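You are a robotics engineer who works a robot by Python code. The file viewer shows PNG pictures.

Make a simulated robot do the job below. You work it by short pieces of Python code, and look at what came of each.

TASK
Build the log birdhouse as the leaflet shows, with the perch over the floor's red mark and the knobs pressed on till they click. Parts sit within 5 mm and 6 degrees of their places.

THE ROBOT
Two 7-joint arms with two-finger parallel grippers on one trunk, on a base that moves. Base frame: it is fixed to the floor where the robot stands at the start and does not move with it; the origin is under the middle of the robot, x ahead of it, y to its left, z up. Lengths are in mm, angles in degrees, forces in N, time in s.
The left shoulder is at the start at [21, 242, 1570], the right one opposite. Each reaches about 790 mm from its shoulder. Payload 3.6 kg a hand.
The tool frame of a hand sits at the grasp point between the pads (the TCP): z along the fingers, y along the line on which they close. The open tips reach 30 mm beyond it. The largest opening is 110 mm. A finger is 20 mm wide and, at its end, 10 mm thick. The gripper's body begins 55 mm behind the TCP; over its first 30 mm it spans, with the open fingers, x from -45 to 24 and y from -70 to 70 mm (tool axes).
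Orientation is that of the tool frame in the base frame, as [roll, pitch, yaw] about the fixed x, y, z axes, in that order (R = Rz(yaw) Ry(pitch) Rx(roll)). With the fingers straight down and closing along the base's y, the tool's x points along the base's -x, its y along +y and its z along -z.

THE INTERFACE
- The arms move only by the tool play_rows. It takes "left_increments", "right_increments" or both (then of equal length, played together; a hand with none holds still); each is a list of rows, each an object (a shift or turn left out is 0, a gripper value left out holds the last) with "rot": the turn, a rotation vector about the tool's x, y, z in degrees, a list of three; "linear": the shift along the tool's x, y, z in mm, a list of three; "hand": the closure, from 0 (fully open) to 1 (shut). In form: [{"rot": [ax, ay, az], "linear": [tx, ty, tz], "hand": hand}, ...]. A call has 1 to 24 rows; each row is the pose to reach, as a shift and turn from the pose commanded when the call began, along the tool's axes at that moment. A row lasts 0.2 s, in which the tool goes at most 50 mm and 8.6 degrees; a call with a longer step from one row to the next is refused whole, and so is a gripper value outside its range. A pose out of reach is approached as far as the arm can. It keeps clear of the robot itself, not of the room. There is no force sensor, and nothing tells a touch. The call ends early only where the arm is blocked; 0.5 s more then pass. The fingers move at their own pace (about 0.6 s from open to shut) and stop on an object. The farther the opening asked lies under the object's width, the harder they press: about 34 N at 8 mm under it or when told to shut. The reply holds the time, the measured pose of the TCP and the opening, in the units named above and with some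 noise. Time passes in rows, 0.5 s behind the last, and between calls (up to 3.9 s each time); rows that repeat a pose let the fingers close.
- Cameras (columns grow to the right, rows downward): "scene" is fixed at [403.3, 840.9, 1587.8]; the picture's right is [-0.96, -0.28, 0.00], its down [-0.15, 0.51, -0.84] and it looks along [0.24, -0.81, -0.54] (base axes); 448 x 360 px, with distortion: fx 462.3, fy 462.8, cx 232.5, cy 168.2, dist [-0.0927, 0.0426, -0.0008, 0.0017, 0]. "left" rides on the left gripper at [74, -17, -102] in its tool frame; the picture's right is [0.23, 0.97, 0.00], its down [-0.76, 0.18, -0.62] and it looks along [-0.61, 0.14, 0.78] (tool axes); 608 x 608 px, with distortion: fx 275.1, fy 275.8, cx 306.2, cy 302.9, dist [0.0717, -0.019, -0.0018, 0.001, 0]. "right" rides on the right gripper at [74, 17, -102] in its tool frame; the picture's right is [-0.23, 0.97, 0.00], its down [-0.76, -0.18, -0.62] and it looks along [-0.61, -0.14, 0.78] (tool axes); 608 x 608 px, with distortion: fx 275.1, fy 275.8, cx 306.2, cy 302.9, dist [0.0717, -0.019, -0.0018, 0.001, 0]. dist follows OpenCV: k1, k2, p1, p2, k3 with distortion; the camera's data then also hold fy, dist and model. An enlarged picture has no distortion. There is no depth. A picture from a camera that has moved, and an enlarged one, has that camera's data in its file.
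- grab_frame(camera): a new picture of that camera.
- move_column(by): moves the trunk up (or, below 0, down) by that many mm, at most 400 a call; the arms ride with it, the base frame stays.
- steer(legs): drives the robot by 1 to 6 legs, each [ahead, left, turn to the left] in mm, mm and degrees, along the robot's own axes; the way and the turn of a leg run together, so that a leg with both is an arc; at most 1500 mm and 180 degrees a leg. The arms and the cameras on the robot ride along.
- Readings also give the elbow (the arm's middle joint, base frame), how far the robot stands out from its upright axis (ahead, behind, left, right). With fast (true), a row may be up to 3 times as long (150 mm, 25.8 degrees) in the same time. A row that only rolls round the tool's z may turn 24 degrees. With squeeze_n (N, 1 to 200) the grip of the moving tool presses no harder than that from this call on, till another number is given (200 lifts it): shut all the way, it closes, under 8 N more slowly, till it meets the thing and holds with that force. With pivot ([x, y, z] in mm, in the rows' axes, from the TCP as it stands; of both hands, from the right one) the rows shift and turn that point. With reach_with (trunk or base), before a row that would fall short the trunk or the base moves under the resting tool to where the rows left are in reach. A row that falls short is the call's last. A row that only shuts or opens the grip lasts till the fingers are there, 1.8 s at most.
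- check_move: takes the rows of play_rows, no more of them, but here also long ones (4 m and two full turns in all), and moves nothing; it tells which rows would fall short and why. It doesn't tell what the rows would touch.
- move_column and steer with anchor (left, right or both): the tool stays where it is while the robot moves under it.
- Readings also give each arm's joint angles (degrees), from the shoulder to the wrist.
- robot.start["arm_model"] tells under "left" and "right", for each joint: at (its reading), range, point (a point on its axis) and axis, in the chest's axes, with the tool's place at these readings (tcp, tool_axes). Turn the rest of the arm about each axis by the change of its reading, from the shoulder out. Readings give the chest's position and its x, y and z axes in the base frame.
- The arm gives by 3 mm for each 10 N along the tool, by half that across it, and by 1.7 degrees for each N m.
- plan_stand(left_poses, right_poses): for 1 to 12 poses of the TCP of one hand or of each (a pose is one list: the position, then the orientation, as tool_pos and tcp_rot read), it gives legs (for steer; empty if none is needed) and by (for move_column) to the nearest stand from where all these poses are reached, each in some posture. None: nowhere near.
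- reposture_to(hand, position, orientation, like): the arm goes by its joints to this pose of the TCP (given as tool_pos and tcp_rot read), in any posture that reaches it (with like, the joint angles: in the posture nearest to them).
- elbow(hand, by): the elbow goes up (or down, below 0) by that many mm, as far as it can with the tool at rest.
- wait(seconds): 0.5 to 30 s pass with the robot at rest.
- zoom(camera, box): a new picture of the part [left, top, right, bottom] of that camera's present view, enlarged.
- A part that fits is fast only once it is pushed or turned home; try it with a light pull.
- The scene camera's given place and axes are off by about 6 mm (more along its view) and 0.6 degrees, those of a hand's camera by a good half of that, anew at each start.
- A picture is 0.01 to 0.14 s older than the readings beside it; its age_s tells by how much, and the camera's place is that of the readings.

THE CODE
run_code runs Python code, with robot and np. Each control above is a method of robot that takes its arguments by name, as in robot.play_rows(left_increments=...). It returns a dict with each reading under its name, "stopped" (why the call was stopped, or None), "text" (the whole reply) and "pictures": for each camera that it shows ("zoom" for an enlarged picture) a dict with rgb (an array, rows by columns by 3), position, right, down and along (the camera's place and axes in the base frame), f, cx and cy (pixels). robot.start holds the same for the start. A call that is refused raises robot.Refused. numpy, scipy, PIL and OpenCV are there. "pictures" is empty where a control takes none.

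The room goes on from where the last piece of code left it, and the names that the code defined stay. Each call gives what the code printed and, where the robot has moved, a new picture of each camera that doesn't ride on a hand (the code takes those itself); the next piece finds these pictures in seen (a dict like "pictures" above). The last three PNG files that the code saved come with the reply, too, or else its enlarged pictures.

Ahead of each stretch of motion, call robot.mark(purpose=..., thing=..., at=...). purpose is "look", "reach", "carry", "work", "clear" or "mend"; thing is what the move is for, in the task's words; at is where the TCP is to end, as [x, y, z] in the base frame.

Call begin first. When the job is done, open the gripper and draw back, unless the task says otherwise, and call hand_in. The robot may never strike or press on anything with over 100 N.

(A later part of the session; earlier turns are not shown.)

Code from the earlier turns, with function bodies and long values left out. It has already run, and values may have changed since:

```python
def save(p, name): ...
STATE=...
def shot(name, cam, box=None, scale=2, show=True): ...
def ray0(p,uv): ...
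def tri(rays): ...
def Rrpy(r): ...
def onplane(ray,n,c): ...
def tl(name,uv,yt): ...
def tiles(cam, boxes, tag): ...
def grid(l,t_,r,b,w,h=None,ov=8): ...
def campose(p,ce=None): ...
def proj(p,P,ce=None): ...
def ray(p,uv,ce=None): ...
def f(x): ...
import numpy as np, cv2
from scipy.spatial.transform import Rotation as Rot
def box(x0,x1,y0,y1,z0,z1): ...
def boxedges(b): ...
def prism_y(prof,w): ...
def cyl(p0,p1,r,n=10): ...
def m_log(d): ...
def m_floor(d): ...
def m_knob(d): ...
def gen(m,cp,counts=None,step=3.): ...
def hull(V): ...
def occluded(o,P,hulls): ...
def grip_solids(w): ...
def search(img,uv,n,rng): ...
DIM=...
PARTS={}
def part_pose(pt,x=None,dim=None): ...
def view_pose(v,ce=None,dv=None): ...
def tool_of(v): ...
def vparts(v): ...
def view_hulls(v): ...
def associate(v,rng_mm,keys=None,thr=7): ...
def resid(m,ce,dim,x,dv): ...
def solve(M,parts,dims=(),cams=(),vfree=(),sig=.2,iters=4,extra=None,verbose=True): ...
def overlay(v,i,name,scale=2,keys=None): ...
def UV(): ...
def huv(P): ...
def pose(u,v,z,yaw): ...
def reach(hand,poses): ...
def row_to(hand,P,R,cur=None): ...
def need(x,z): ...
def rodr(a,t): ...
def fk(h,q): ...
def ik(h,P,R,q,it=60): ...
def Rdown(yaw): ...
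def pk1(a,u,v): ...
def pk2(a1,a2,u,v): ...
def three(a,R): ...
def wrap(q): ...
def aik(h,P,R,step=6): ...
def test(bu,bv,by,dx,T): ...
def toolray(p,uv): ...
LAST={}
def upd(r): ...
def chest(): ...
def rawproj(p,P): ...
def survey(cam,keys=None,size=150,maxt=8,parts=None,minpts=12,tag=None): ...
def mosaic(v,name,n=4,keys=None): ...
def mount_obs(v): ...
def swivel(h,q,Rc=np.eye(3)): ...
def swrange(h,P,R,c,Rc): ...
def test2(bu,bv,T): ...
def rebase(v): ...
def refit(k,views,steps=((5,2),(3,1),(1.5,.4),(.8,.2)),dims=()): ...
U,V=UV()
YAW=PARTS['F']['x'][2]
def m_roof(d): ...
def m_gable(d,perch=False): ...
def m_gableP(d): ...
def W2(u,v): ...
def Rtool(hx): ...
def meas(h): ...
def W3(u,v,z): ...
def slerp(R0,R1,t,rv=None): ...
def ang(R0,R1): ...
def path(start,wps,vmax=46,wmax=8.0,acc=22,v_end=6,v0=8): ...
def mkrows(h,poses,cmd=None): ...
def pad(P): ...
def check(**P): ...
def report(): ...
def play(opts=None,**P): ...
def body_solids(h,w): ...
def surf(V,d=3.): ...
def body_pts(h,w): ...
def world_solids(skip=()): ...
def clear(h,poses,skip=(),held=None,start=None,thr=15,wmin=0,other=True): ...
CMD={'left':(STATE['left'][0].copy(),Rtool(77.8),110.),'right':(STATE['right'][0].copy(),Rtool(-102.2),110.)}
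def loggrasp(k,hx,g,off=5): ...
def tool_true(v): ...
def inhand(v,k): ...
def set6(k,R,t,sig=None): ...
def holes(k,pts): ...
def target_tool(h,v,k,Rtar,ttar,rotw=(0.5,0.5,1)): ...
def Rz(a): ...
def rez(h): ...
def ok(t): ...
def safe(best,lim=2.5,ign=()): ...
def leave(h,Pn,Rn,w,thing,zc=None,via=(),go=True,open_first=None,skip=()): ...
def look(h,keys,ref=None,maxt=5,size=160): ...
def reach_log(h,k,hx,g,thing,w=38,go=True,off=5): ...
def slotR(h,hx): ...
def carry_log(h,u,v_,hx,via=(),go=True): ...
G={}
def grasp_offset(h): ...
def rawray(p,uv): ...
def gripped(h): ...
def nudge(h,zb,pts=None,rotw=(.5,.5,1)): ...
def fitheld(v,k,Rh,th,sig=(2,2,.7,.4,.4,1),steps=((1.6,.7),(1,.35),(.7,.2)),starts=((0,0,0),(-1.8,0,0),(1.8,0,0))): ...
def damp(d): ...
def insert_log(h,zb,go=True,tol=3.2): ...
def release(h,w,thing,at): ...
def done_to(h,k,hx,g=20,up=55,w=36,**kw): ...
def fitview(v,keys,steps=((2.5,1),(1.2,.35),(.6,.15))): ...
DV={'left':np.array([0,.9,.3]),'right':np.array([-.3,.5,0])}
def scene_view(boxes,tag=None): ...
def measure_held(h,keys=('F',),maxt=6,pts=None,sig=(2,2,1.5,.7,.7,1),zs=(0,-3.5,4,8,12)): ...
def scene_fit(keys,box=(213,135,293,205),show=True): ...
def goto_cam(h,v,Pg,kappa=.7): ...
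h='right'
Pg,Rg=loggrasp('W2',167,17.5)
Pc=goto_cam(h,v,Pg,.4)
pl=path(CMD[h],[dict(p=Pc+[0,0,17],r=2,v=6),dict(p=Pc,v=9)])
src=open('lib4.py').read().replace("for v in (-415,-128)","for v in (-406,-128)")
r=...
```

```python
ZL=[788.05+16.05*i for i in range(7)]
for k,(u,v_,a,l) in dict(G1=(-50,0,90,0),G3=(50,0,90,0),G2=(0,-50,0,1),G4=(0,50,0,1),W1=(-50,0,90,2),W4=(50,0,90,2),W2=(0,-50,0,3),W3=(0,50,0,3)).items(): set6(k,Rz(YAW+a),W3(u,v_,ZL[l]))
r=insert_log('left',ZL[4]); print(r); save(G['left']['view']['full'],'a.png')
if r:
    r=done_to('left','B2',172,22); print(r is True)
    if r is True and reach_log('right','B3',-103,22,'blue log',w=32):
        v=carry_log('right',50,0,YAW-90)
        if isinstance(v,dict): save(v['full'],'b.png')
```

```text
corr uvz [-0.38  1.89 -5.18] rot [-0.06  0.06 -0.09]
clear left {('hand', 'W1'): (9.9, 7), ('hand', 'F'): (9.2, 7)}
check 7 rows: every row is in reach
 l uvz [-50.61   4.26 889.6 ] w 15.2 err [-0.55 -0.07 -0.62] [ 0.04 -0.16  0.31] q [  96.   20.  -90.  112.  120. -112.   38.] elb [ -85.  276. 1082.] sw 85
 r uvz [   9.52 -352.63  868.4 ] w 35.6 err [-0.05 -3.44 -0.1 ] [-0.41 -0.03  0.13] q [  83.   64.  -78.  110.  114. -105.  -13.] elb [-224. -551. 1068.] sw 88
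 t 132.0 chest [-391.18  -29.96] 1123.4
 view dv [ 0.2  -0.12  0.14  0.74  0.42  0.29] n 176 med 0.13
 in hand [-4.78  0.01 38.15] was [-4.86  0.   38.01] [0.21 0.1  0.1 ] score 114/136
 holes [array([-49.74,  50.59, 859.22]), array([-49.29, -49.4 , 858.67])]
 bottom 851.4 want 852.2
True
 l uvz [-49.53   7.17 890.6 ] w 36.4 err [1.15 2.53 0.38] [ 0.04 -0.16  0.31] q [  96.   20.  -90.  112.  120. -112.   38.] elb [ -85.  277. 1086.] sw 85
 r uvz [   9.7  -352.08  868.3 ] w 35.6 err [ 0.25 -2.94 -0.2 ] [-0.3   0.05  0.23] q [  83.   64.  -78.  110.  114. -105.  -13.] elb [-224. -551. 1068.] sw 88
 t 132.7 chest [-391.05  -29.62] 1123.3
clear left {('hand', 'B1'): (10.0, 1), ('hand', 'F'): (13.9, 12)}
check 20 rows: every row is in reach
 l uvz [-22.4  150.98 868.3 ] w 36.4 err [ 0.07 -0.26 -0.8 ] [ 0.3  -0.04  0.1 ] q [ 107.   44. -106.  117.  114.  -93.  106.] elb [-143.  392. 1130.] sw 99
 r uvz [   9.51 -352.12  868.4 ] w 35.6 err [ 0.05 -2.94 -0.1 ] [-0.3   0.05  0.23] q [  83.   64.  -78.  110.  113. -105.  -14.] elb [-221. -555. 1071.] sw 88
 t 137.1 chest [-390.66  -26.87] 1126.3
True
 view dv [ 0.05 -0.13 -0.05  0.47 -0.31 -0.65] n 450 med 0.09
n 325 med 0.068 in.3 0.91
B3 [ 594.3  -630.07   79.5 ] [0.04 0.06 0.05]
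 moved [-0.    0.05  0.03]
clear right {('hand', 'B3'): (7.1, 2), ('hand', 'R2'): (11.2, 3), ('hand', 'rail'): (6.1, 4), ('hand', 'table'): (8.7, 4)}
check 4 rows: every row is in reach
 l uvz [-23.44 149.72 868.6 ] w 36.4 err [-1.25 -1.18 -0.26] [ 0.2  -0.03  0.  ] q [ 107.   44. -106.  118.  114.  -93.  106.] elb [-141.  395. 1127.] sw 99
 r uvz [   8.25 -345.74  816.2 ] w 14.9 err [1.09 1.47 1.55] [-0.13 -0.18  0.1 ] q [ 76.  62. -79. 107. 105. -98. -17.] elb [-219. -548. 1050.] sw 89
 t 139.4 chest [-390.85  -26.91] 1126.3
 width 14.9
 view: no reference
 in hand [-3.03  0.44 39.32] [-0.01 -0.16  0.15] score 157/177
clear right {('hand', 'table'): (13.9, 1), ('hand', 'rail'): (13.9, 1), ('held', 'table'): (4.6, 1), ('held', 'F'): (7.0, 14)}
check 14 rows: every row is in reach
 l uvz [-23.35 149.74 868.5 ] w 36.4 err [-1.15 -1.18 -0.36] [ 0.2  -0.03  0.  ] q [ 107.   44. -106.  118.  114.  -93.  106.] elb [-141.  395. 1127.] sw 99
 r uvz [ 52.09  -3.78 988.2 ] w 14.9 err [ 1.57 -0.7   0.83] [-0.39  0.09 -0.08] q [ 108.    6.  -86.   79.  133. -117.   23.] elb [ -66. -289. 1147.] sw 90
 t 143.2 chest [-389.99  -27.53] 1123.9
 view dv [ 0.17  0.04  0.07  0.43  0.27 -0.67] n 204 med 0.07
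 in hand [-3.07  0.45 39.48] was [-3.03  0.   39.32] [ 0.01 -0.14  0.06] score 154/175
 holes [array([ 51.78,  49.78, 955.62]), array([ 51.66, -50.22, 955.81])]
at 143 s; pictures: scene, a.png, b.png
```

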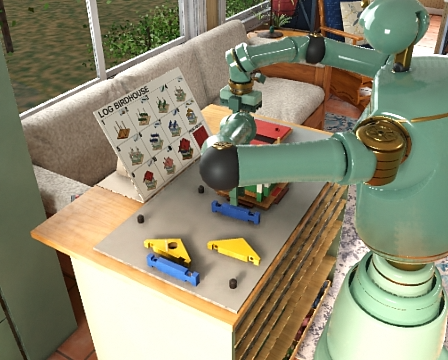

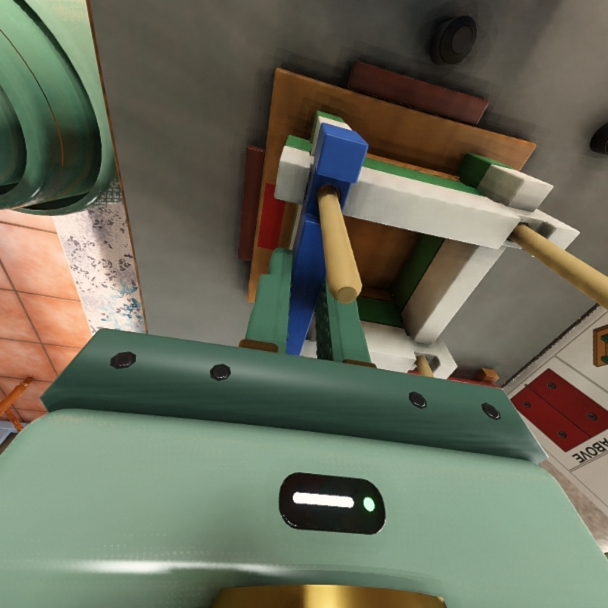

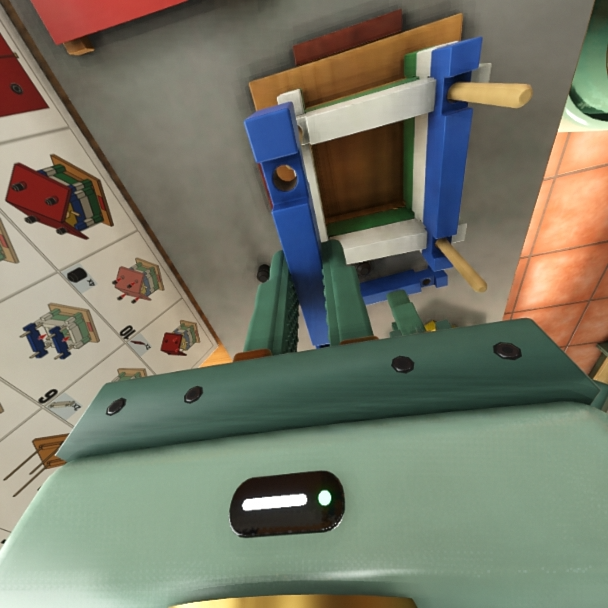

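```python
r=insert_log('right',ZL[4]); print(r); save(G['right']['view']['full'],'a.png')
def Rx(a): return Rot.from_euler('x',a,degrees=True).as_matrix()
RgH=Rz(YAW)@Rx(45); OH=W3(-20,10,990)
RtgL=np.array([[-1,0,0],[0,0,-1],[0,-1,0.]]).T; RtgR=np.diag([-1,1,-1.])
tgL=np.array([0,25,30.5]); tgR=np.array([27,0,40.])
c,Rc=chest()
for h,Rt_,tg in (('left',RtgL,tgL),('right',RtgR,tgR),('right',RtgR,tgR+[0,0,70])):
    P=OH+RgH@tg; ss,D=swrange(h,P,RgH@Rt_,c,Rc); b=max(ss,key=lambda x:x[1]); print(h,np.linalg.det(Rt_),huv(P),P[2],round(D),round(ss[0][0]),round(ss[-1][0]),round(b[0]),round(b[1]),b[2].round(0))
Pw=W3(7,-225,1020); Rw=RgH@RtgR
ss,D=swrange('right',Pw,Rw,c,Rc); print([(round(s[0]),round(s[1])) for s in ss[::3]])
pl=leave('right',Pw,Rw,40,'blue log',go=False)
```

```text
corr uvz [-1.72  0.21 -5.17] rot [ 0.03 -0.03  0.07]
clear right {('hand', 'F'): (11.5, 7), ('hand', 'W4'): (12.3, 7)}
check 7 rows: every row is in reach
 l uvz [-23.49 149.91 868.7 ] w 36.4 err [-1.25 -0.98 -0.16] [ 0.2  -0.03  0.  ] q [ 107.   44. -106.  118.  114.  -93.  106.] elb [-141.  395. 1127.] sw 99
 r uvz [ 49.13  -1.18 892.8 ] w 14.9 err [-0.42  2.48  0.24] [-0.36 -0.1  -0.14] q [  96.    6.  -88.   80.  118. -108.   19.] elb [ -66. -289. 1089.] sw 86
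 t 145.1 chest [-390.33  -27.41] 1124.0
 view dv [ 0.11 -0.05  0.01  0.53 -1.2  -0.99] n 104 med 0.06
 in hand [-3.07  0.35 39.76] was [-3.07  0.   39.48] [ 0.13 -0.09  0.01] score 116/144
 holes [array([ 49.79,  50.93, 859.62]), array([ 49.64, -49.07, 859.78])]
 bottom 852.2 want 852.2
True
left 1.0 [-20.     6.11] 1029.2444263558534 365 17 121 25 27 [  61.   12.  -25.  117.  128. -136.  124.]
right 1.0 [  7.   -18.28] 1018.2842712474619 394 10 122 34 34 [  64.   13.  -33.  110.  115. -118.  111.]
right 1.0 [  7.   -67.78] 1067.7817459305202 389 18 114 34 33 [  69.   18.  -27.  111.  129. -126.  117.]
[(25, 11), (37, 20), (49, 23), (61, 24), (73, 22), (85, 18), (97, 11)]
clear right {('hand', 'B3'): (10.2, 1)}
check 16 rows: every row is in reach
at 145 s; pictures: scene, a.png
```

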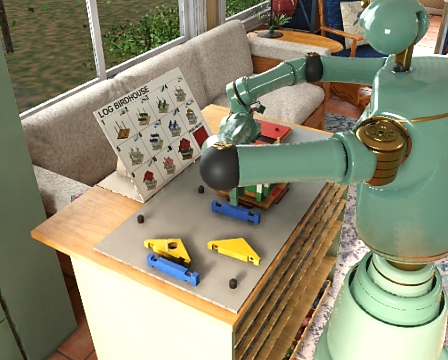

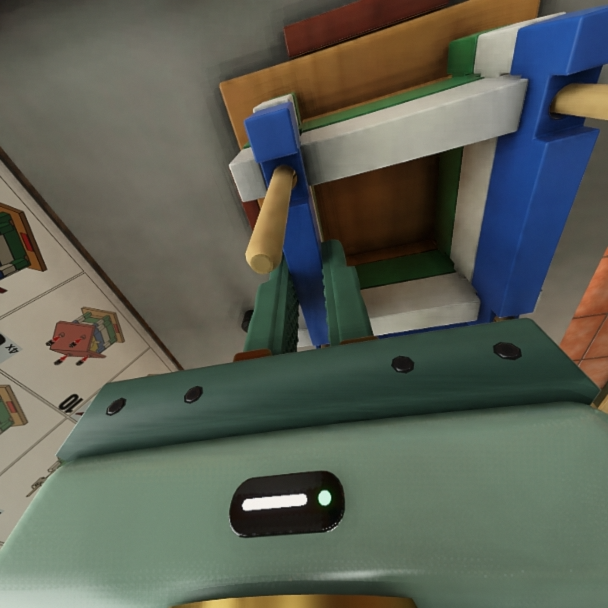

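```python
Pw=W3(15,-215,1030)
if release('right',36,'blue log',Pw):
    r=leave('right',Pw,Rw,40,'blue log'); print(r is True)
    if r is True and reach_log('left','B2',172,22,'blue log',w=32):
        v=carry_log('left',0,-50,YAW+180)
        if isinstance(v,dict): save(v['full'],'b.png')
```

```text
l uvz [-23.44 149.72 868.6 ] w 36.4 err [-1.25 -1.18 -0.26] [ 0.2  -0.03  0.  ] q [ 107.   44. -106.  118.  114.  -93.  106.] elb [-141.  395. 1127.] sw 99
 r uvz [ 49.19  -2.29 890.9 ] w 35.7 err [-0.62  1.38 -1.66] [-0.44  0.02 -0.14] q [  96.    6.  -88.   80.  118. -108.   19.] elb [ -66. -290. 1087.] sw 86
 t 145.7 chest [-390.09  -27.56] 1123.9
clear right {('hand', 'B3'): (10.0, 1)}
check 16 rows: every row is in reach
 l uvz [-23.25 149.76 868.4 ] w 36.4 err [-1.05 -1.18 -0.46] [0.21 0.07 0.  ] q [ 107.   44. -106.  118.  114.  -93.  106.] elb [-141.  395. 1127.] sw 99
 r uvz [  13.45 -214.15 1031.  ] w 39.7 err [-1.32  1.18  1.  ] [-0.22 -0.05 -0.18] q [100.  64. -79. 110. 146. -77.  64.] elb [-215. -556. 1116.] sw 85
 t 149.4 chest [-389.95  -27.73] 1123.9
True
 view dv [-0.04 -0.01  0.01 -0.14  1.81 -0.04] n 472 med 0.13
n 320 med 0.086 in.3 0.91
B2 [ 679.8  -141.88   -8.04] [0.07 0.04 0.05]
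 moved [ 0.02 -0.05 -0.03]
clear left {('hand', 'B2'): (6.7, 3), ('hand', 'K2'): (9.4, 3), ('hand', 'table'): (8.3, 4)}
check 4 rows: every row is in reach
 l uvz [-23.42 150.95 814.1 ] w 14.9 err [-1.39  1.39 -0.17] [ 0.21  0.07 -0.06] q [  99.   42. -107.  115.  105.  -88.  104.] elb [-139.  389. 1095.] sw 99
 r uvz [  13.31 -213.97 1031.1 ] w 39.7 err [-1.02  1.02  0.8 ] [-0.31 -0.03 -0.18] q [100.  64. -79. 110. 146. -77.  64.] elb [-215. -556. 1116.] sw 85
 t 151.1 chest [-390.07  -27.65] 1123.9
 width 14.9
 view dv [-0.01 -0.04 -0.03  0.04 -0.22  0.26] n 189 med 0.17
 in hand [-6.02  0.1  38.66] [ 0.05 -0.08 -0.07] score 144/179
clear left {('hand', 'table'): (12.8, 1), ('held', 'table'): (4.2, 1), ('held', 'F'): (6.7, 13)}
check 13 rows: every row is in reach
 l uvz [ -5.78 -52.04 984.9 ] w 14.9 err [-0.22 -1.15 -1.5 ] [ 0.17 -0.14  0.22] q [ 121.    7. -101.   92.  138.  -98.  112.] elb [ -88.  205. 1211.] sw 108
 r uvz [  13.17 -213.8  1031.1 ] w 39.7 err [-1.12  1.22  0.8 ] [-0.31 -0.03 -0.18] q [100.  64. -79. 110. 146. -77.  64.] elb [-216. -554. 1118.] sw 85
 t 154.7 chest [-390.02  -27.85] 1123.9
 view dv [ 0.04 -0.13  0.   -0.63  0.48  1.35] n 226 med 0.11
 in hand [-5.96  0.02 38.28] was [-6.02  0.   38.66] [-0.03 -0.17  0.04] score 153/182
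 holes [array([ 49.76, -51.25, 956.01]), array([-50.24, -51.56, 955.34])]
at 155 s; pictures: scene, b.png
```

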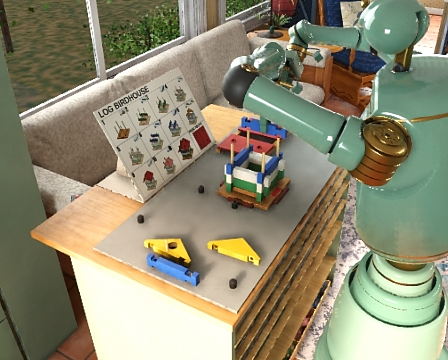

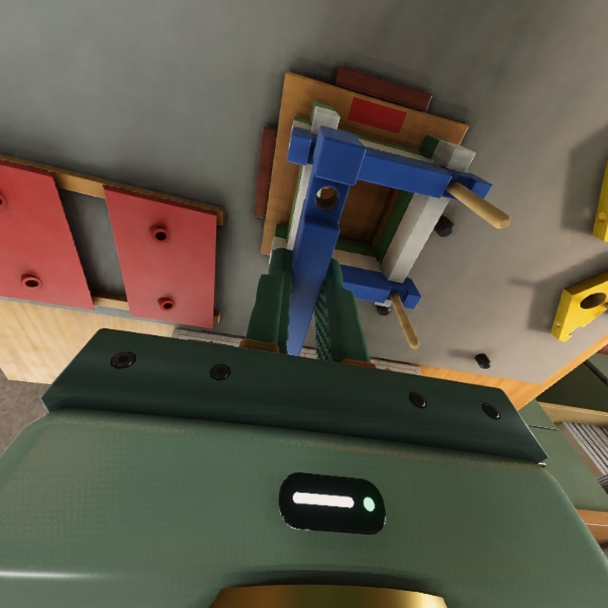

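```python
r=insert_log('left',ZL[5]); print(r); save(G['left']['view']['full'],'a.png')
if r:
    r=done_to('left','B4',167,22); print(r is True)
    if r is True:
        vg=look('left',['GA','GP','K1'],maxt=6); VGAB=[vg]; save(vg['full'],'c.png')
        if reach_log('left','B4',167,22,'blue log',w=32):
            v=carry_log('left',0,50,YAW+180)
            if isinstance(v,dict): save(v['full'],'b.png')
```

```text
corr uvz [ 0.27  1.44 -5.12] rot [-0.06  0.13 -0.18]
clear left {('hand', 'W2'): (9.5, 7)}
check 7 rows: every row is in reach
 l uvz [ -4.62 -50.85 908.3 ] w 14.9 err [ 0.83 -0.61  2.45] [ 0.18 -0.06  0.  ] q [ 112.    7. -104.   94.  126.  -93.  112.] elb [ -76.  208. 1160.] sw 105
 r uvz [  13.07 -213.82 1031.2 ] w 39.7 err [-1.22  1.22  0.9 ] [-0.31 -0.03 -0.18] q [100.  64. -78. 110. 146. -78.  64.] elb [-213. -557. 1117.] sw 84
 t 156.5 chest [-390.21  -28.82] 1120.2
 view dv [-0.02 -0.12  0.02 -0.38  0.28 -1.05] n 162 med 0.06
 in hand [-6.    0.13 38.53] was [-5.96  0.   38.28] [-0.11 -0.18  0.  ] score 111/141
 holes [array([ 51.17, -50.62, 876.58]), array([-48.83, -50.33, 876.22])]
 bottom 868.9 want 868.3
True
 l uvz [ -4.77 -51.09 907.9 ] w 35.9 err [ 0.63 -0.81  2.05] [ 0.08 -0.03  0.  ] q [ 112.    7. -104.   94.  126.  -93.  112.] elb [ -76.  208. 1160.] sw 105
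 r uvz [  13.17 -213.8  1031.1 ] w 39.7 err [-1.12  1.22  0.8 ] [-0.31 -0.03 -0.18] q [100.  64. -78. 110. 146. -78.  64.] elb [-213. -557. 1117.] sw 84
 t 157.3 chest [-390.11  -28.79] 1120.2
clear left {('hand', 'B2'): (10.0, 1)}
check 15 rows: every row is in reach
 l uvz [  0.26 425.19 868.4 ] w 35.9 err [-1.18  1.56 -0.7 ] [ 0.1  -0.02 -0.2 ] q [101.  76. -98.  99. 117. -97.  52.] elb [-278.  493. 1112.] sw 96
 r uvz [  13.07 -213.82 1031.2 ] w 39.7 err [-1.22  1.22  0.9 ] [-0.31 -0.03 -0.18] q [100.  64. -79. 110. 146. -77.  64.] elb [-214. -556. 1118.] sw 85
 t 161.3 chest [-392.88  -27.89] 1125.9
True
 view dv [0.08 0.06 0.03 0.68 0.77 0.4 ] n 369 med 0.07
 view dv [ 0.03 -0.09  0.04  0.56  0.63 -0.63] n 559 med 0.08
n 333 med 0.08 in.3 0.86
B4 [764.32 118.14 -12.92] [0.06 0.04 0.05]
 moved [-0.03  0.02 -0.03]
clear left {('hand', 'B4'): (6.9, 2), ('hand', 'GA'): (9.7, 4), ('hand', 'table'): (8.8, 4)}
check 4 rows: every row is in reach
 l uvz [  0.01 420.93 815.6 ] w 14.9 err [-1.87 -1.49  0.85] [-0.    0.   -0.18] q [ 94.  74. -99.  97. 110. -87.  49.] elb [-275.  485. 1098.] sw 100
 r uvz [  13.17 -213.8  1031.1 ] w 39.7 err [-1.12  1.22  0.8 ] [-0.31 -0.03 -0.18] q [100.  64. -79. 110. 146. -77.  64.] elb [-213. -557. 1117.] sw 85
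 t 163.0 chest [-392.76  -27.97] 1125.9
 width 14.9
 view dv [ 0.02 -0.01  0.06  0.03  0.89 -0.35] n 111 med 0.05
 in hand [-6.84  0.12 38.82] [-0.09 -0.11 -0.16] score 144/182
clear left {('hand', 'table'): (14.1, 1), ('held', 'table'): (5.3, 1), ('held', 'F'): (6.7, 14)}
check 14 rows: every row is in reach
 l uvz [ -7.17  48.39 985.6 ] w 14.9 err [-0.69 -0.6  -0.96] [ 0.15 -0.24 -0.08] q [ 120.   25. -100.  106.  136. -102.  110.] elb [-102.  305. 1202.] sw 103
 r uvz [  13.07 -213.82 1031.2 ] w 39.7 err [-1.22  1.22  0.9 ] [-0.31 -0.03 -0.18] q [100.  64. -79. 110. 146. -77.  64.] elb [-214. -556. 1115.] sw 85
 t 166.3 chest [-391.03  -28.39] 1124.5
 view dv [ 0.09 -0.1  -0.02 -0.73  0.17 -0.39] n 208 med 0.13
 in hand [-6.96  0.12 38.89] was [-6.84  0.   38.82] [-0.04 -0.17 -0.09] score 146/177
 holes [array([ 49.32,  48.85, 954.4 ]), array([-50.67,  48.86, 953.61])]
at 166 s; pictures: scene, a.png, c.png, b.png
```

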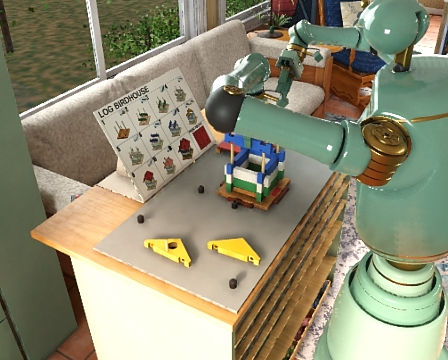

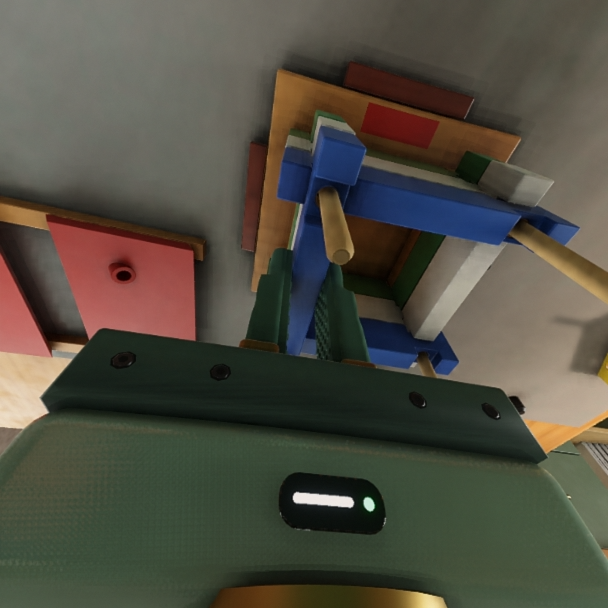

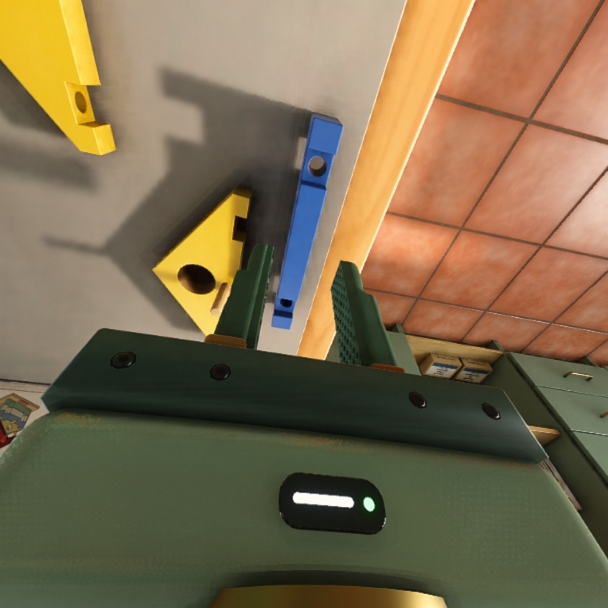

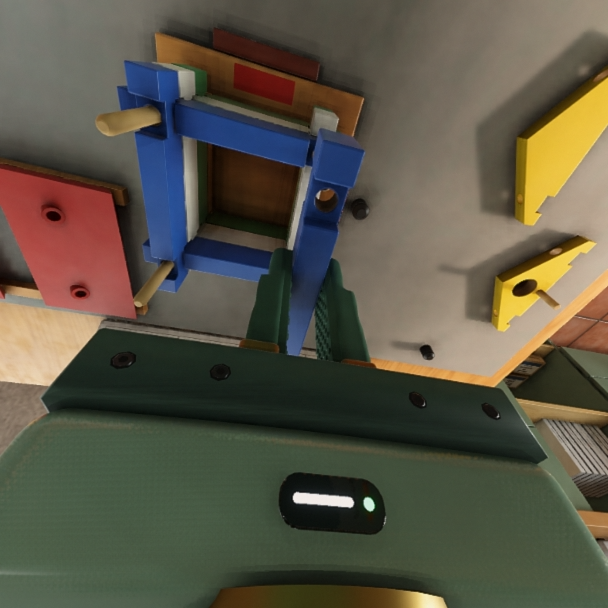

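```python
r=insert_log('left',ZL[5]); print(r); save(G['left']['view']['full'],'a.png')
def gablegrasp(k):
    R,t=part_pose(PARTS[k]); return t+R@tgL,R@RtgL
if r:
    Pn,Rn=gablegrasp('GP'); print(huv(Pn),Pn[2])
    if release('left',36,'blue log',Pn+[0,0,45]):
        r=leave('left',Pn+[0,0,45],Rn,82,'blue log'); print(r is True)
        vg=look('left',['GP'],maxt=5); VGAB.append(vg); refit('GP',[vg],((1.5,.5),(.8,.2))); mosaic(vg,'b.png')
        vs=scene_fit(['B1','B3','B2','B4'],box=(215,135,295,200))
```

```text
corr uvz [ 0.71  1.17 -3.45] rot [-0.08  0.16  0.  ]
clear left {('hand', 'W3'): (11.7, 7)}
check 7 rows: every row is in reach
 l uvz [ -5.94  48.36 910.7 ] w 14.9 err [ 0.17 -1.32  2.59] [ 0.23 -0.4  -0.08] q [ 111.   25. -103.  107.  123.  -96.  109.] elb [ -95.  304. 1155.] sw 101
 r uvz [  12.95 -213.75 1031.3 ] w 39.7 err [-1.32  1.32  1.  ] [-0.31 -0.03 -0.18] q [100.  64. -79. 110. 146. -77.  64.] elb [-214. -556. 1115.] sw 85
 t 168.1 chest [-391.24  -28.34] 1124.5
 view dv [ 0.06 -0.09 -0.03 -0.03  1.03 -0.39] n 145 med 0.09
 in hand [-6.94  0.06 39.07] was [-6.96  0.   38.89] [-0.04 -0.11 -0.01] score 110/141
 holes [array([ 51.02,  49.59, 879.25]), array([-48.97,  49.77, 878.57])]
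 bottom 871.4 want 868.3
True
[-88.8  270.07] 808.7845378609379
 l uvz [ -4.13  50.32 908.1 ] w 35.6 err [ 2.37  0.18 -0.01] [ 0.23 -0.4  -0.08] q [ 111.   25. -103.  107.  123.  -96.  109.] elb [ -95.  304. 1155.] sw 101
 r uvz [  13.17 -213.8  1031.1 ] w 39.7 err [-1.12  1.22  0.8 ] [-0.31 -0.03 -0.18] q [100.  64. -79. 110. 146. -77.  64.] elb [-214. -556. 1115.] sw 85
 t 169.3 chest [-390.93  -28.37] 1124.5
clear left {('hand', 'B4'): (10.0, 1)}
check 10 rows: every row is in reach
 l uvz [-87.1  269.31 856.1 ] w 81.7 err [ 1.49 -1.12  2.32] [ 0.16 -0.23  0.19] q [ 105.   71. -108.  132.  108.  -94.   92.] elb [-261.  483. 1114.] sw 97
 r uvz [  13.17 -213.8  1031.1 ] w 39.7 err [-1.12  1.22  0.8 ] [-0.31 -0.03 -0.18] q [100.  64. -79. 110. 146. -77.  64.] elb [-214. -556. 1115.] sw 85
 t 172.3 chest [-391.05  -28.29] 1124.5
True
 view dv [ 0.05 -0.01  0.04 -1.5   1.01  0.72] n 151 med 0.07
n 151 med 0.077 in.3 0.97
GP [642.11  19.55  -9.99] [0.08 0.07 0.09]
 view dv [-0.01  0.02 -0.01  0.12  0.22  0.3 ] n 108 med 0.14
 scene B1 [-49.78   0.09] 852.3 [0.14 0.23 0.19] score 47/91
 scene B3 [50. -0.] 852.2 [0. 0. 0.] score 0/0
 scene B2 [  0.28 -49.9 ] 868.7 [ 0.07 -0.06  0.02] score 87/158
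 scene B4 [ 0.16 50.08] 868.4 [ 0.26  0.4  -0.02] score 78/132
at 172 s; pictures: scene, a.png, b.png, s.png
```

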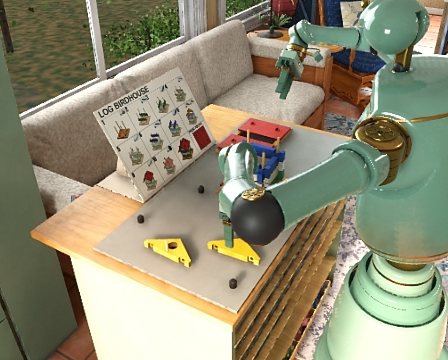

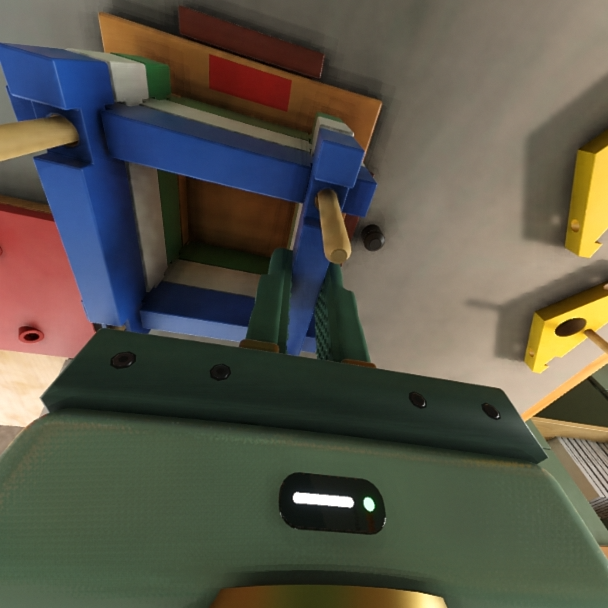

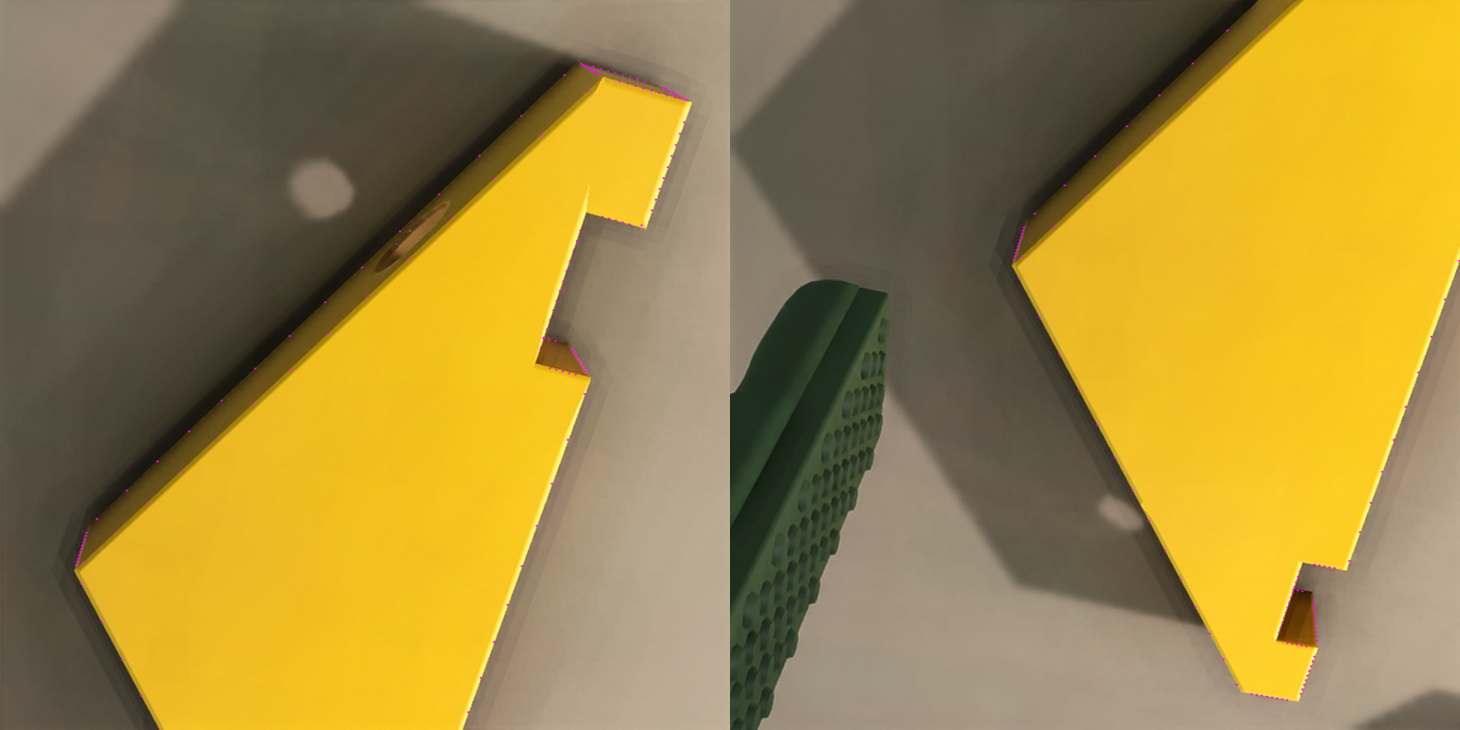

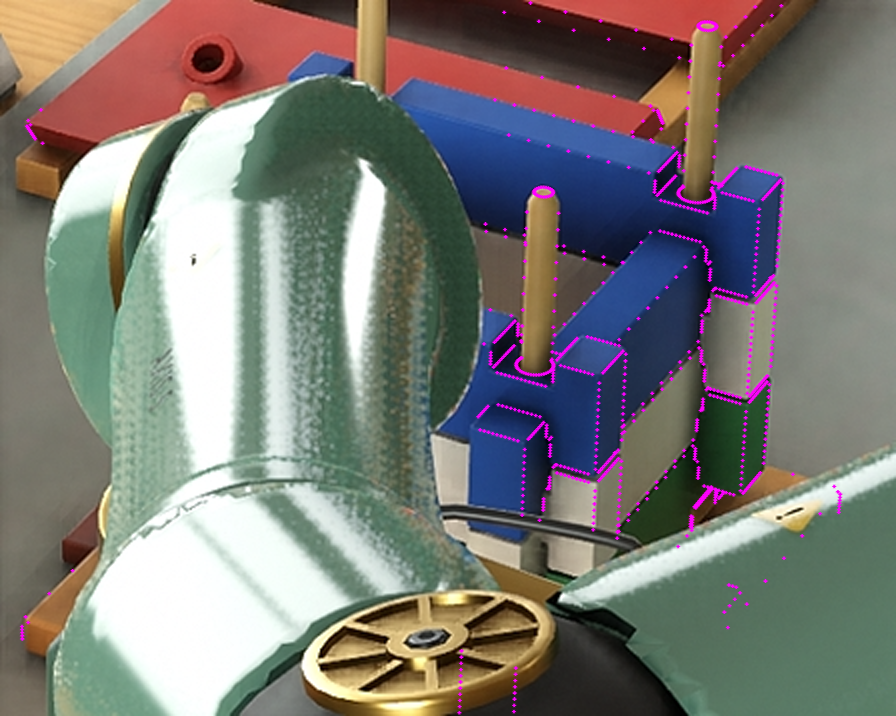

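```python
def reach_gable(k,vg):
    h='left'; Pg,Rg=gablegrasp(k); Pc=goto_cam(h,vg,Pg)
    pl=path(CMD[h],[dict(p=Pc+[0,0,26],R=Rg,w=80,r=10),dict(p=Pc,v=14)],v_end=4)
    b=clear(h,pl); t=check(left=pl)
    if not(ok(t) and safe(b,1.)): return False
    robot.mark(purpose='reach',thing='gable',at=Pg.round().tolist()); play(left=pl+[(Pc,Rg,0.)])
    G[h]=dict(k=k,thing='gable',Rh=RtgL.T,th=-RtgL.T@tgL); g=G[h]
    PARTS[k]['held']=True; v=look(h,[k],maxt=4,size=200); g['Rh'],g['th']=fitheld(v,k,g['Rh'],g['th'],sig=(2,2,1.5,1,1,1)); PARTS[k]['held']=True; mosaic(v,'a.png')
    return 58<LAST['left_grip_width']<62
print(reach_gable('GP',vg))
```

```text
clear left {('hand', 'GP'): (8.4, 4), ('hand', 'table'): (1.6, 4)}
check 4 rows: every row is in reach
 l uvz [-86.85 269.57 807.7 ] w 59.8 err [0.6  0.   0.13] [ 0.18 -0.13  0.19] q [  98.   69. -109.  128.   98.  -88.   90.] elb [-253.  477. 1099.] sw 100
 r uvz [  13.19 -213.9  1031.1 ] w 39.7 err [-1.12  1.12  0.8 ] [-0.31 -0.03 -0.18] q [100.  64. -79. 110. 146. -77.  64.] elb [-214. -556. 1115.] sw 85
 t 174.4 chest [-391.05  -28.29] 1124.5
 view: no reference
 in hand [ 0.77 30.56 24.84] [0.16 0.19 0.2 ] score 94/107
True
at 174 s; pictures: scene, a.png
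```

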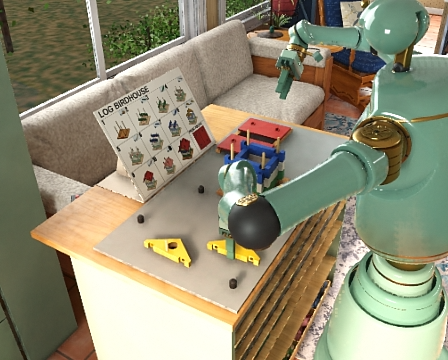

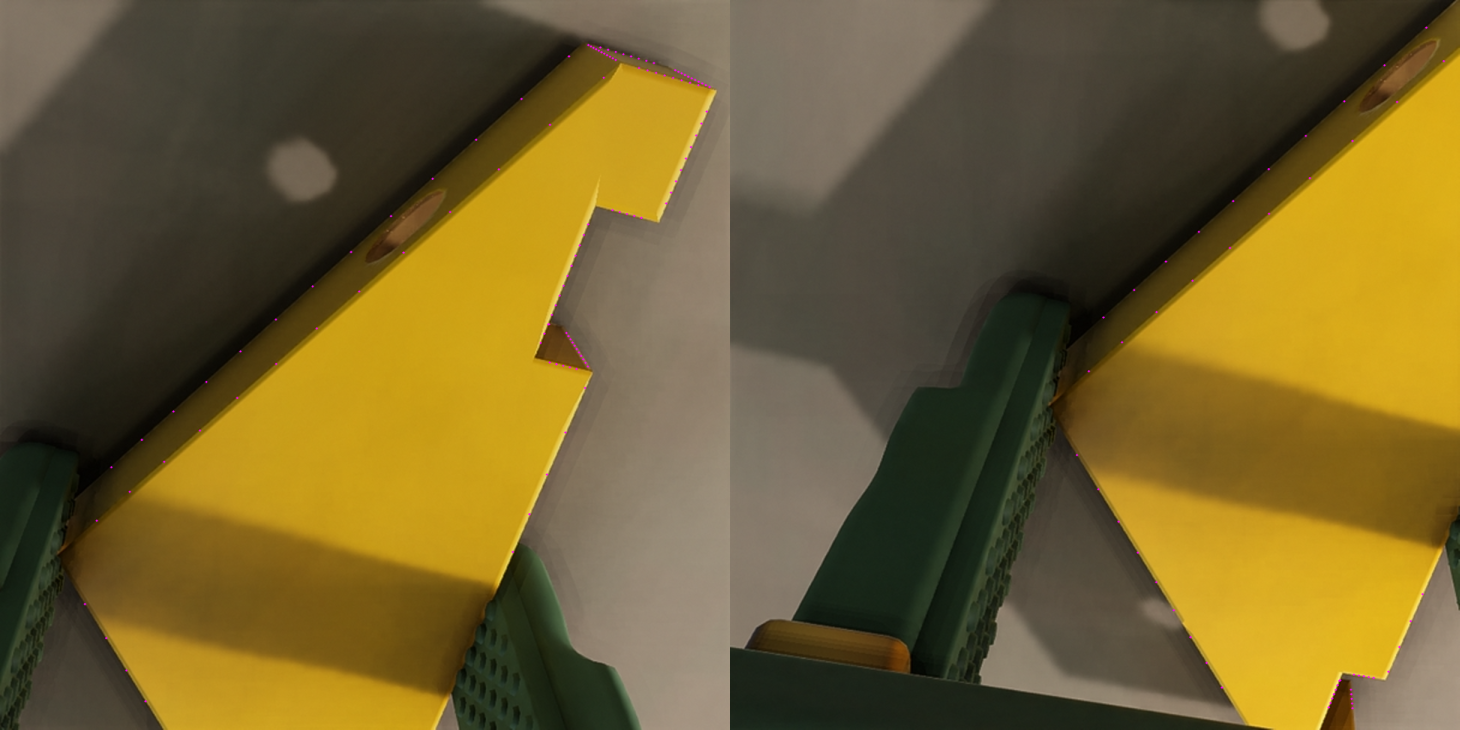

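```python
def to_handover(go=True,rwps=None):
    g=G['left']; k=g['k']; p0,R0,_=CMD['left']
    RL=RgH@RtgL; PL=OH-RL@g['th']-DV['left']
    pl=path((p0,R0,0.),[dict(p=p0+[0,0,14],v=8,r=0),dict(p=p0+[0,0,75],r=40),dict(p=PL+110*V+[0,0,8],R=slerp(R0,RL,.72),r=70),dict(p=PL,R=RL)],vmax=40,acc=13,v0=4,v_end=5)
    RR=RgH@RtgR; PR=OH+RgH@(tgR+[0,0,72])
    pr=path(CMD['right'],(rwps or [])+[dict(p=PR,R=RR,w=38)],vmax=30,acc=10,v_end=5)
    if len(pr)<len(pl): pr=[CMD['right']]*(len(pl)-len(pr))+pr
    b=clear('left',pl,skip=[k],held=(k,g['Rh'],g['th']),wmin=60,other=pr[-1]); b2=clear('right',pr,skip=[k],other=False); t=check(left=pl,right=pr)
    if go and ok(t) and safe(b,ign=[('held','table'),('hand','table')]) and safe(b2):
        robot.mark(purpose='carry',thing='gable',at=PL.round().tolist()); play(left=pl,right=pr); return 58<LAST['left_grip_width']<62
    return False
def see_gable_from_right():
    g=G['left']; k=g['k']; p,R=meas('left'); set6(k,R@g['Rh'],p+R@g['th']); PARTS[k]['held']=True
    vl=rebase(survey('left',keys=[k],maxt=3,size=200)); vl['dv']=np.zeros(6); Rh,th=fitheld(vl,k,g['Rh'],g['th'],sig=(2,2,3,2,2,2)); PARTS[k]['held']=True
    vr=rebase(survey('right',keys=[k],maxt=4,size=150)); vr['dv']=np.zeros(6); vr['occ']=[s@R.T+p for s in body_solids('left',60)]
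    R2,t2=tool_true(vr); Rp,tp=part_pose(PARTS[k]); Rh2,th2=R2.T@Rp,R2.T@(tp-t2); print(' predicted in right frame',th2)
    Rh3,th3=fitheld(vr,k,Rh2,th2,sig=(3,3,3,1,1,1),steps=((3,1.2),(1.6,.7),(1,.35),(.7,.2))); PARTS[k]['held']=True
    save(vr['full'],'a.png'); mosaic(vr,'b.png'); return vr
if to_handover(): vr=see_gable_from_right()
```

```text
clear left {('hand', 'table'): (3.9, 1), ('held', 'table'): (1.0, 1), ('hand', 'other hand'): (7.0, 14)}
clear right {}
check 19 rows: every row is in reach
 l uvz [ -19.11    6.05 1028.8 ] w 59.8 err [ 0.14  0.96 -0.07] [0.31 0.03 0.02] q [108.  43. -87. 117. 127. -61.  86.] elb [-139.  390. 1143.] sw 89
 r uvz [   6.59  -68.39 1069.1 ] w 38.6 err [-0.22  0.88 -0.1 ] [-0.1   0.02 -0.08] q [109.  43. -82. 111. 134. -67.  84.] elb [-131. -478. 1147.] sw 87
 t 179.4 chest [-389.5   -28.76] 1122.1
 in hand [ 0.8 30.6 24.7] [-0.41  0.01  0.03] score 97/107
 predicted in right frame [ 26.67  -0.23 111.84]
 in hand [ 27.02   1.74 114.1 ] [0.75 0.26 0.17] score 66/100
at 179 s; pictures: scene, a.png, b.png
```

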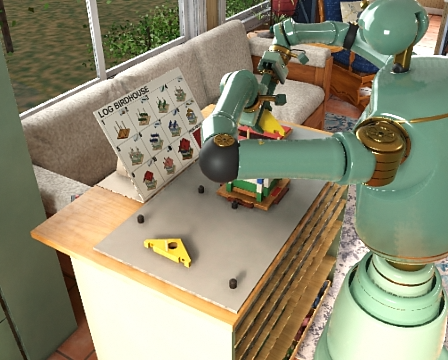

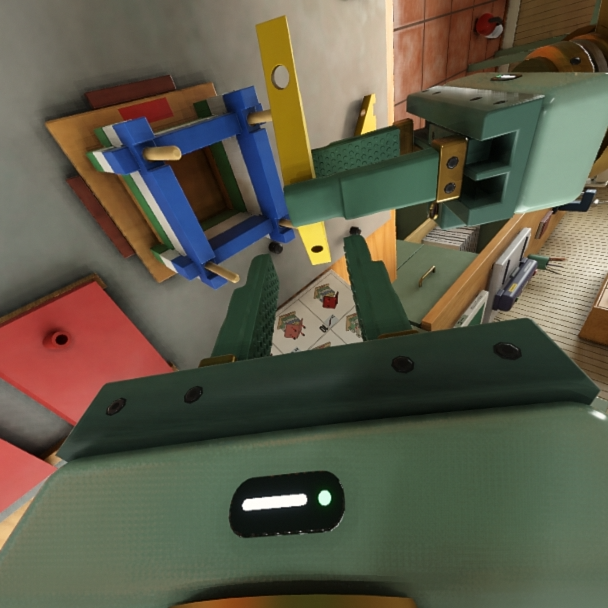

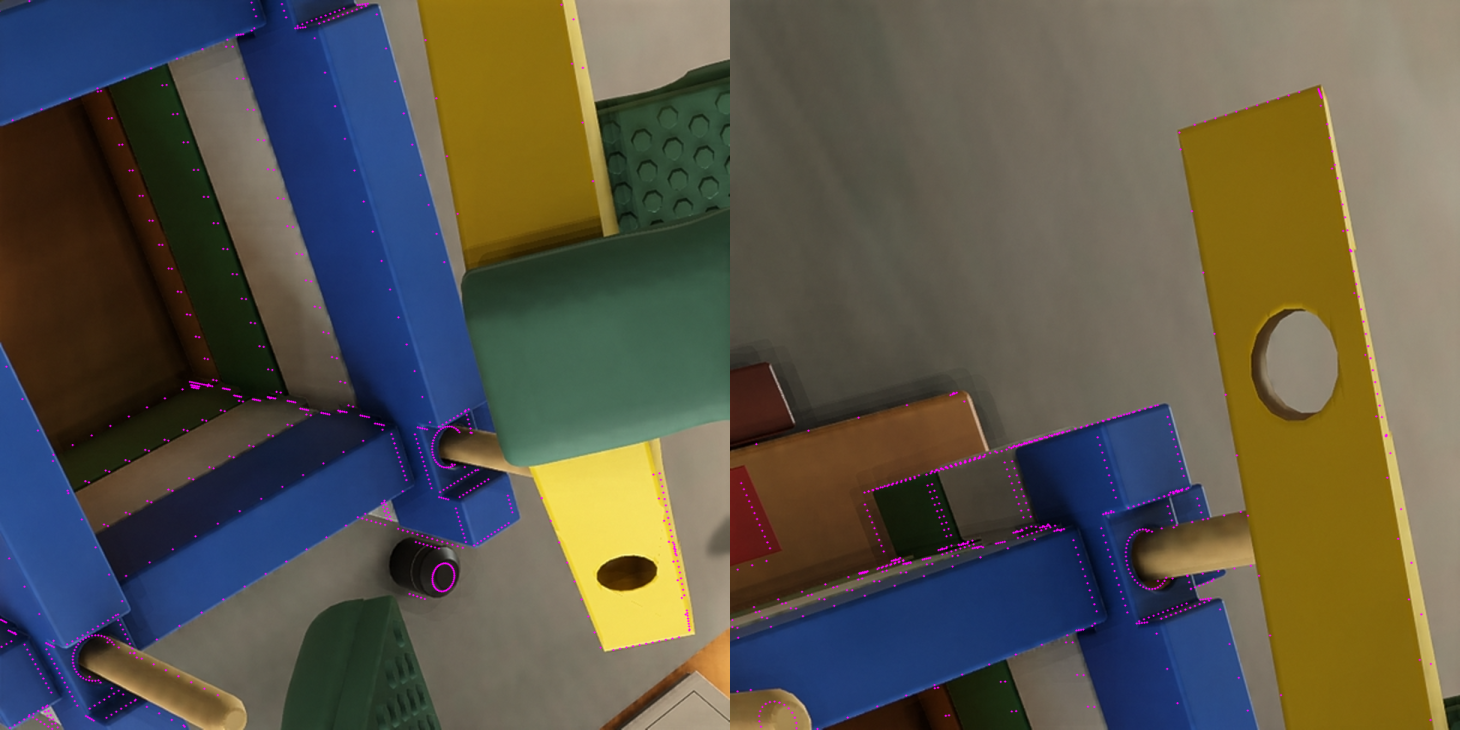

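```python
src=open('lib3.py').read()
src=src.replace("    return dict(edges=prism_y(prof,W),circles=ci,cyls=cy,solids=sol)\ndef m_gableP","""    E=prism_y(prof,W); sl=(HA-HE)/(L/2); th_=[]
    for s in (-1,1):
        Q=[np.array([s*S/2+(HR+.15)*np.cos(t),(HR+.15)*np.sin(t),0]) for t in np.arange(17)*np.pi/8]
        for q in Q: q[2]=HA-abs(q[0])*sl
        E+=[(Q[i],Q[i+1]) for i in range(16)]; th_.append((np.array([s*S/2,0,ND]),np.array([s*S/2,0,HA-sl*S/2]),HR,Z))
    return dict(edges=E,circles=ci,cyls=cy,solids=sol,thru=th_)
def m_gableP""")
open('lib3.py','w').write(src); exec(src)
def take_over(vr):
    k=G['left']['k']; h='right'
    Rh,th=inhand(vr,k); Rh,th=fitheld(vr,k,Rh,th,sig=(3,3,3,1,1,1)); PARTS[k]['held']=True
    p0,R0,_=CMD[h]; d=th-np.array([27,0,40.]); d[1]*=.75; Pc=p0+R0@d+.5*(STATE[h][0]-p0); print(d)
    pl=path(CMD[h],[dict(p=Pc-R0[:,2]*48,r=8),dict(p=Pc,v=20)],v_end=4)
    b=clear(h,pl); t=check(right=pl)
    if not(ok(t) and safe(b,2)): return False
    robot.mark(purpose='reach',thing='gable',at=Pc.round().tolist())
    if not play(right=pl+[(Pc,R0,0.)]): return False
    G[h]=dict(k=k,thing='gable',Rh=RtgR.T,th=np.array([27,0,40.]))
    return 13<LAST['right_grip_width']<16.5
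print(take_over(vr)); shot('a','right',None,scale=1)
```

```text
in hand [ 27.04   2.27 114.13] [-0.45 -0.15 -0.28] score 144/217
[ 0.04  1.7  74.13]
clear right {('hand', 'GP'): (10.6, 2), ('hand', 'other hand'): (3.8, 5)}
check 5 rows: every row is in reach
 l uvz [ -19.29    5.49 1028.5 ] w 59.8 err [-0.2   0.17 -0.35] [0.24 0.15 0.02] q [108.  43. -87. 117. 127. -61.  86.] elb [-138.  388. 1141.] sw 88
 r uvz [   6.23  -14.51 1017.  ] w 15.1 err [-0.33  0.64 -0.92] [-0.08  0.12 -0.08] q [104.  35. -85. 110. 122. -59.  87.] elb [-105. -439. 1126.] sw 88
 t 181.2 chest [-389.5   -28.76] 1122.1
True
at 181 s; pictures: scene, a.png
```

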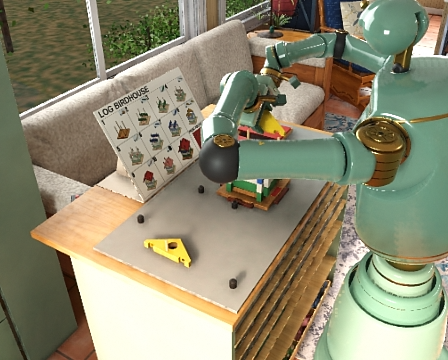

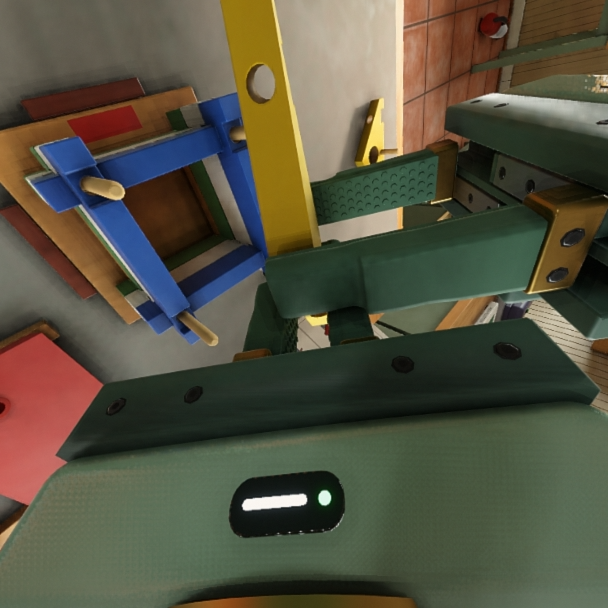

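```python
def left_off(Pn,Rn,wn,mid=None):
    if not release('left',74,'gable',Pn): return False
    p0,R0,w0=CMD['left']; back=-R0[:,2]
    wp=[dict(p=p0+back*22,v=16,r=0),dict(p=p0+back*62,r=25)]+(mid or [dict(p=[*(p0+(Pn-p0)*.62)[:2],1020],R=slerp(R0,Rn,.7),r=80)])+[dict(p=Pn,R=Rn,w=wn)]
    pl=path(CMD['left'],wp,v_end=8); b=clear('left',pl); t=check(left=pl)
    if ok(t) and safe(b,2): return play(left=pl)
    return False
Pn,Rn=gablegrasp('GA')
print(left_off(Pn+[0,0,62],Rn,82))
g=G['right']; p,R=meas('right'); set6('GP',R@g['Rh'],p+R@g['th']); PARTS['GP']['held']=True
v=look('right',['GP','F'],ref=['F'],maxt=6,size=170); g['Rh'],g['th']=fitheld(v,'GP',g['Rh'],g['th'],sig=(2,2,3,1,1.5,1)); PARTS['GP']['held']=True; mosaic(v,'b.png')
```

```text
l uvz [ -19.06    5.85 1028.6 ] w 73.6 err [ 0.1   0.47 -0.25] [-0.    0.   -0.18] q [108.  43. -87. 117. 127. -61.  86.] elb [-142.  389. 1138.] sw 88
 r uvz [   4.93  -14.19 1017.8 ] w 15.0 err [-1.43  1.05  0.16] [-0.17  0.14  0.02] q [104.  35. -85. 110. 122. -59.  87.] elb [-105. -439. 1126.] sw 88
 t 181.8 chest [-389.53  -28.66] 1122.1
clear left {('hand', 'GP'): (3.6, 1), ('hand', 'other hand'): (2.6, 1)}
check 12 rows: every row is in reach
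 l uvz [ 58.88 352.15 871.9 ] w 81.7 err [ 2.85 -1.6   1.12] [ 0.36 -0.21  0.12] q [102.  61. -98.  92. 118. -98.  58.] elb [-212.  455. 1116.] sw 95
 r uvz [   4.9   -14.09 1018.  ] w 15.0 err [-1.43  1.15  0.36] [-0.17  0.14  0.02] q [104.  35. -85. 110. 121. -59.  87.] elb [-104. -440. 1126.] sw 88
 t 185.6 chest [-391.62  -27.6 ] 1124.5
True
 view dv [ 0.01 -0.08  0.09  1.1  -0.68 -0.68] n 131 med 0.26
 in hand [26.28  0.68 39.41] [-0.29  0.12  0.22] score 130/164
at 186 s; pictures: scene, b.png
```

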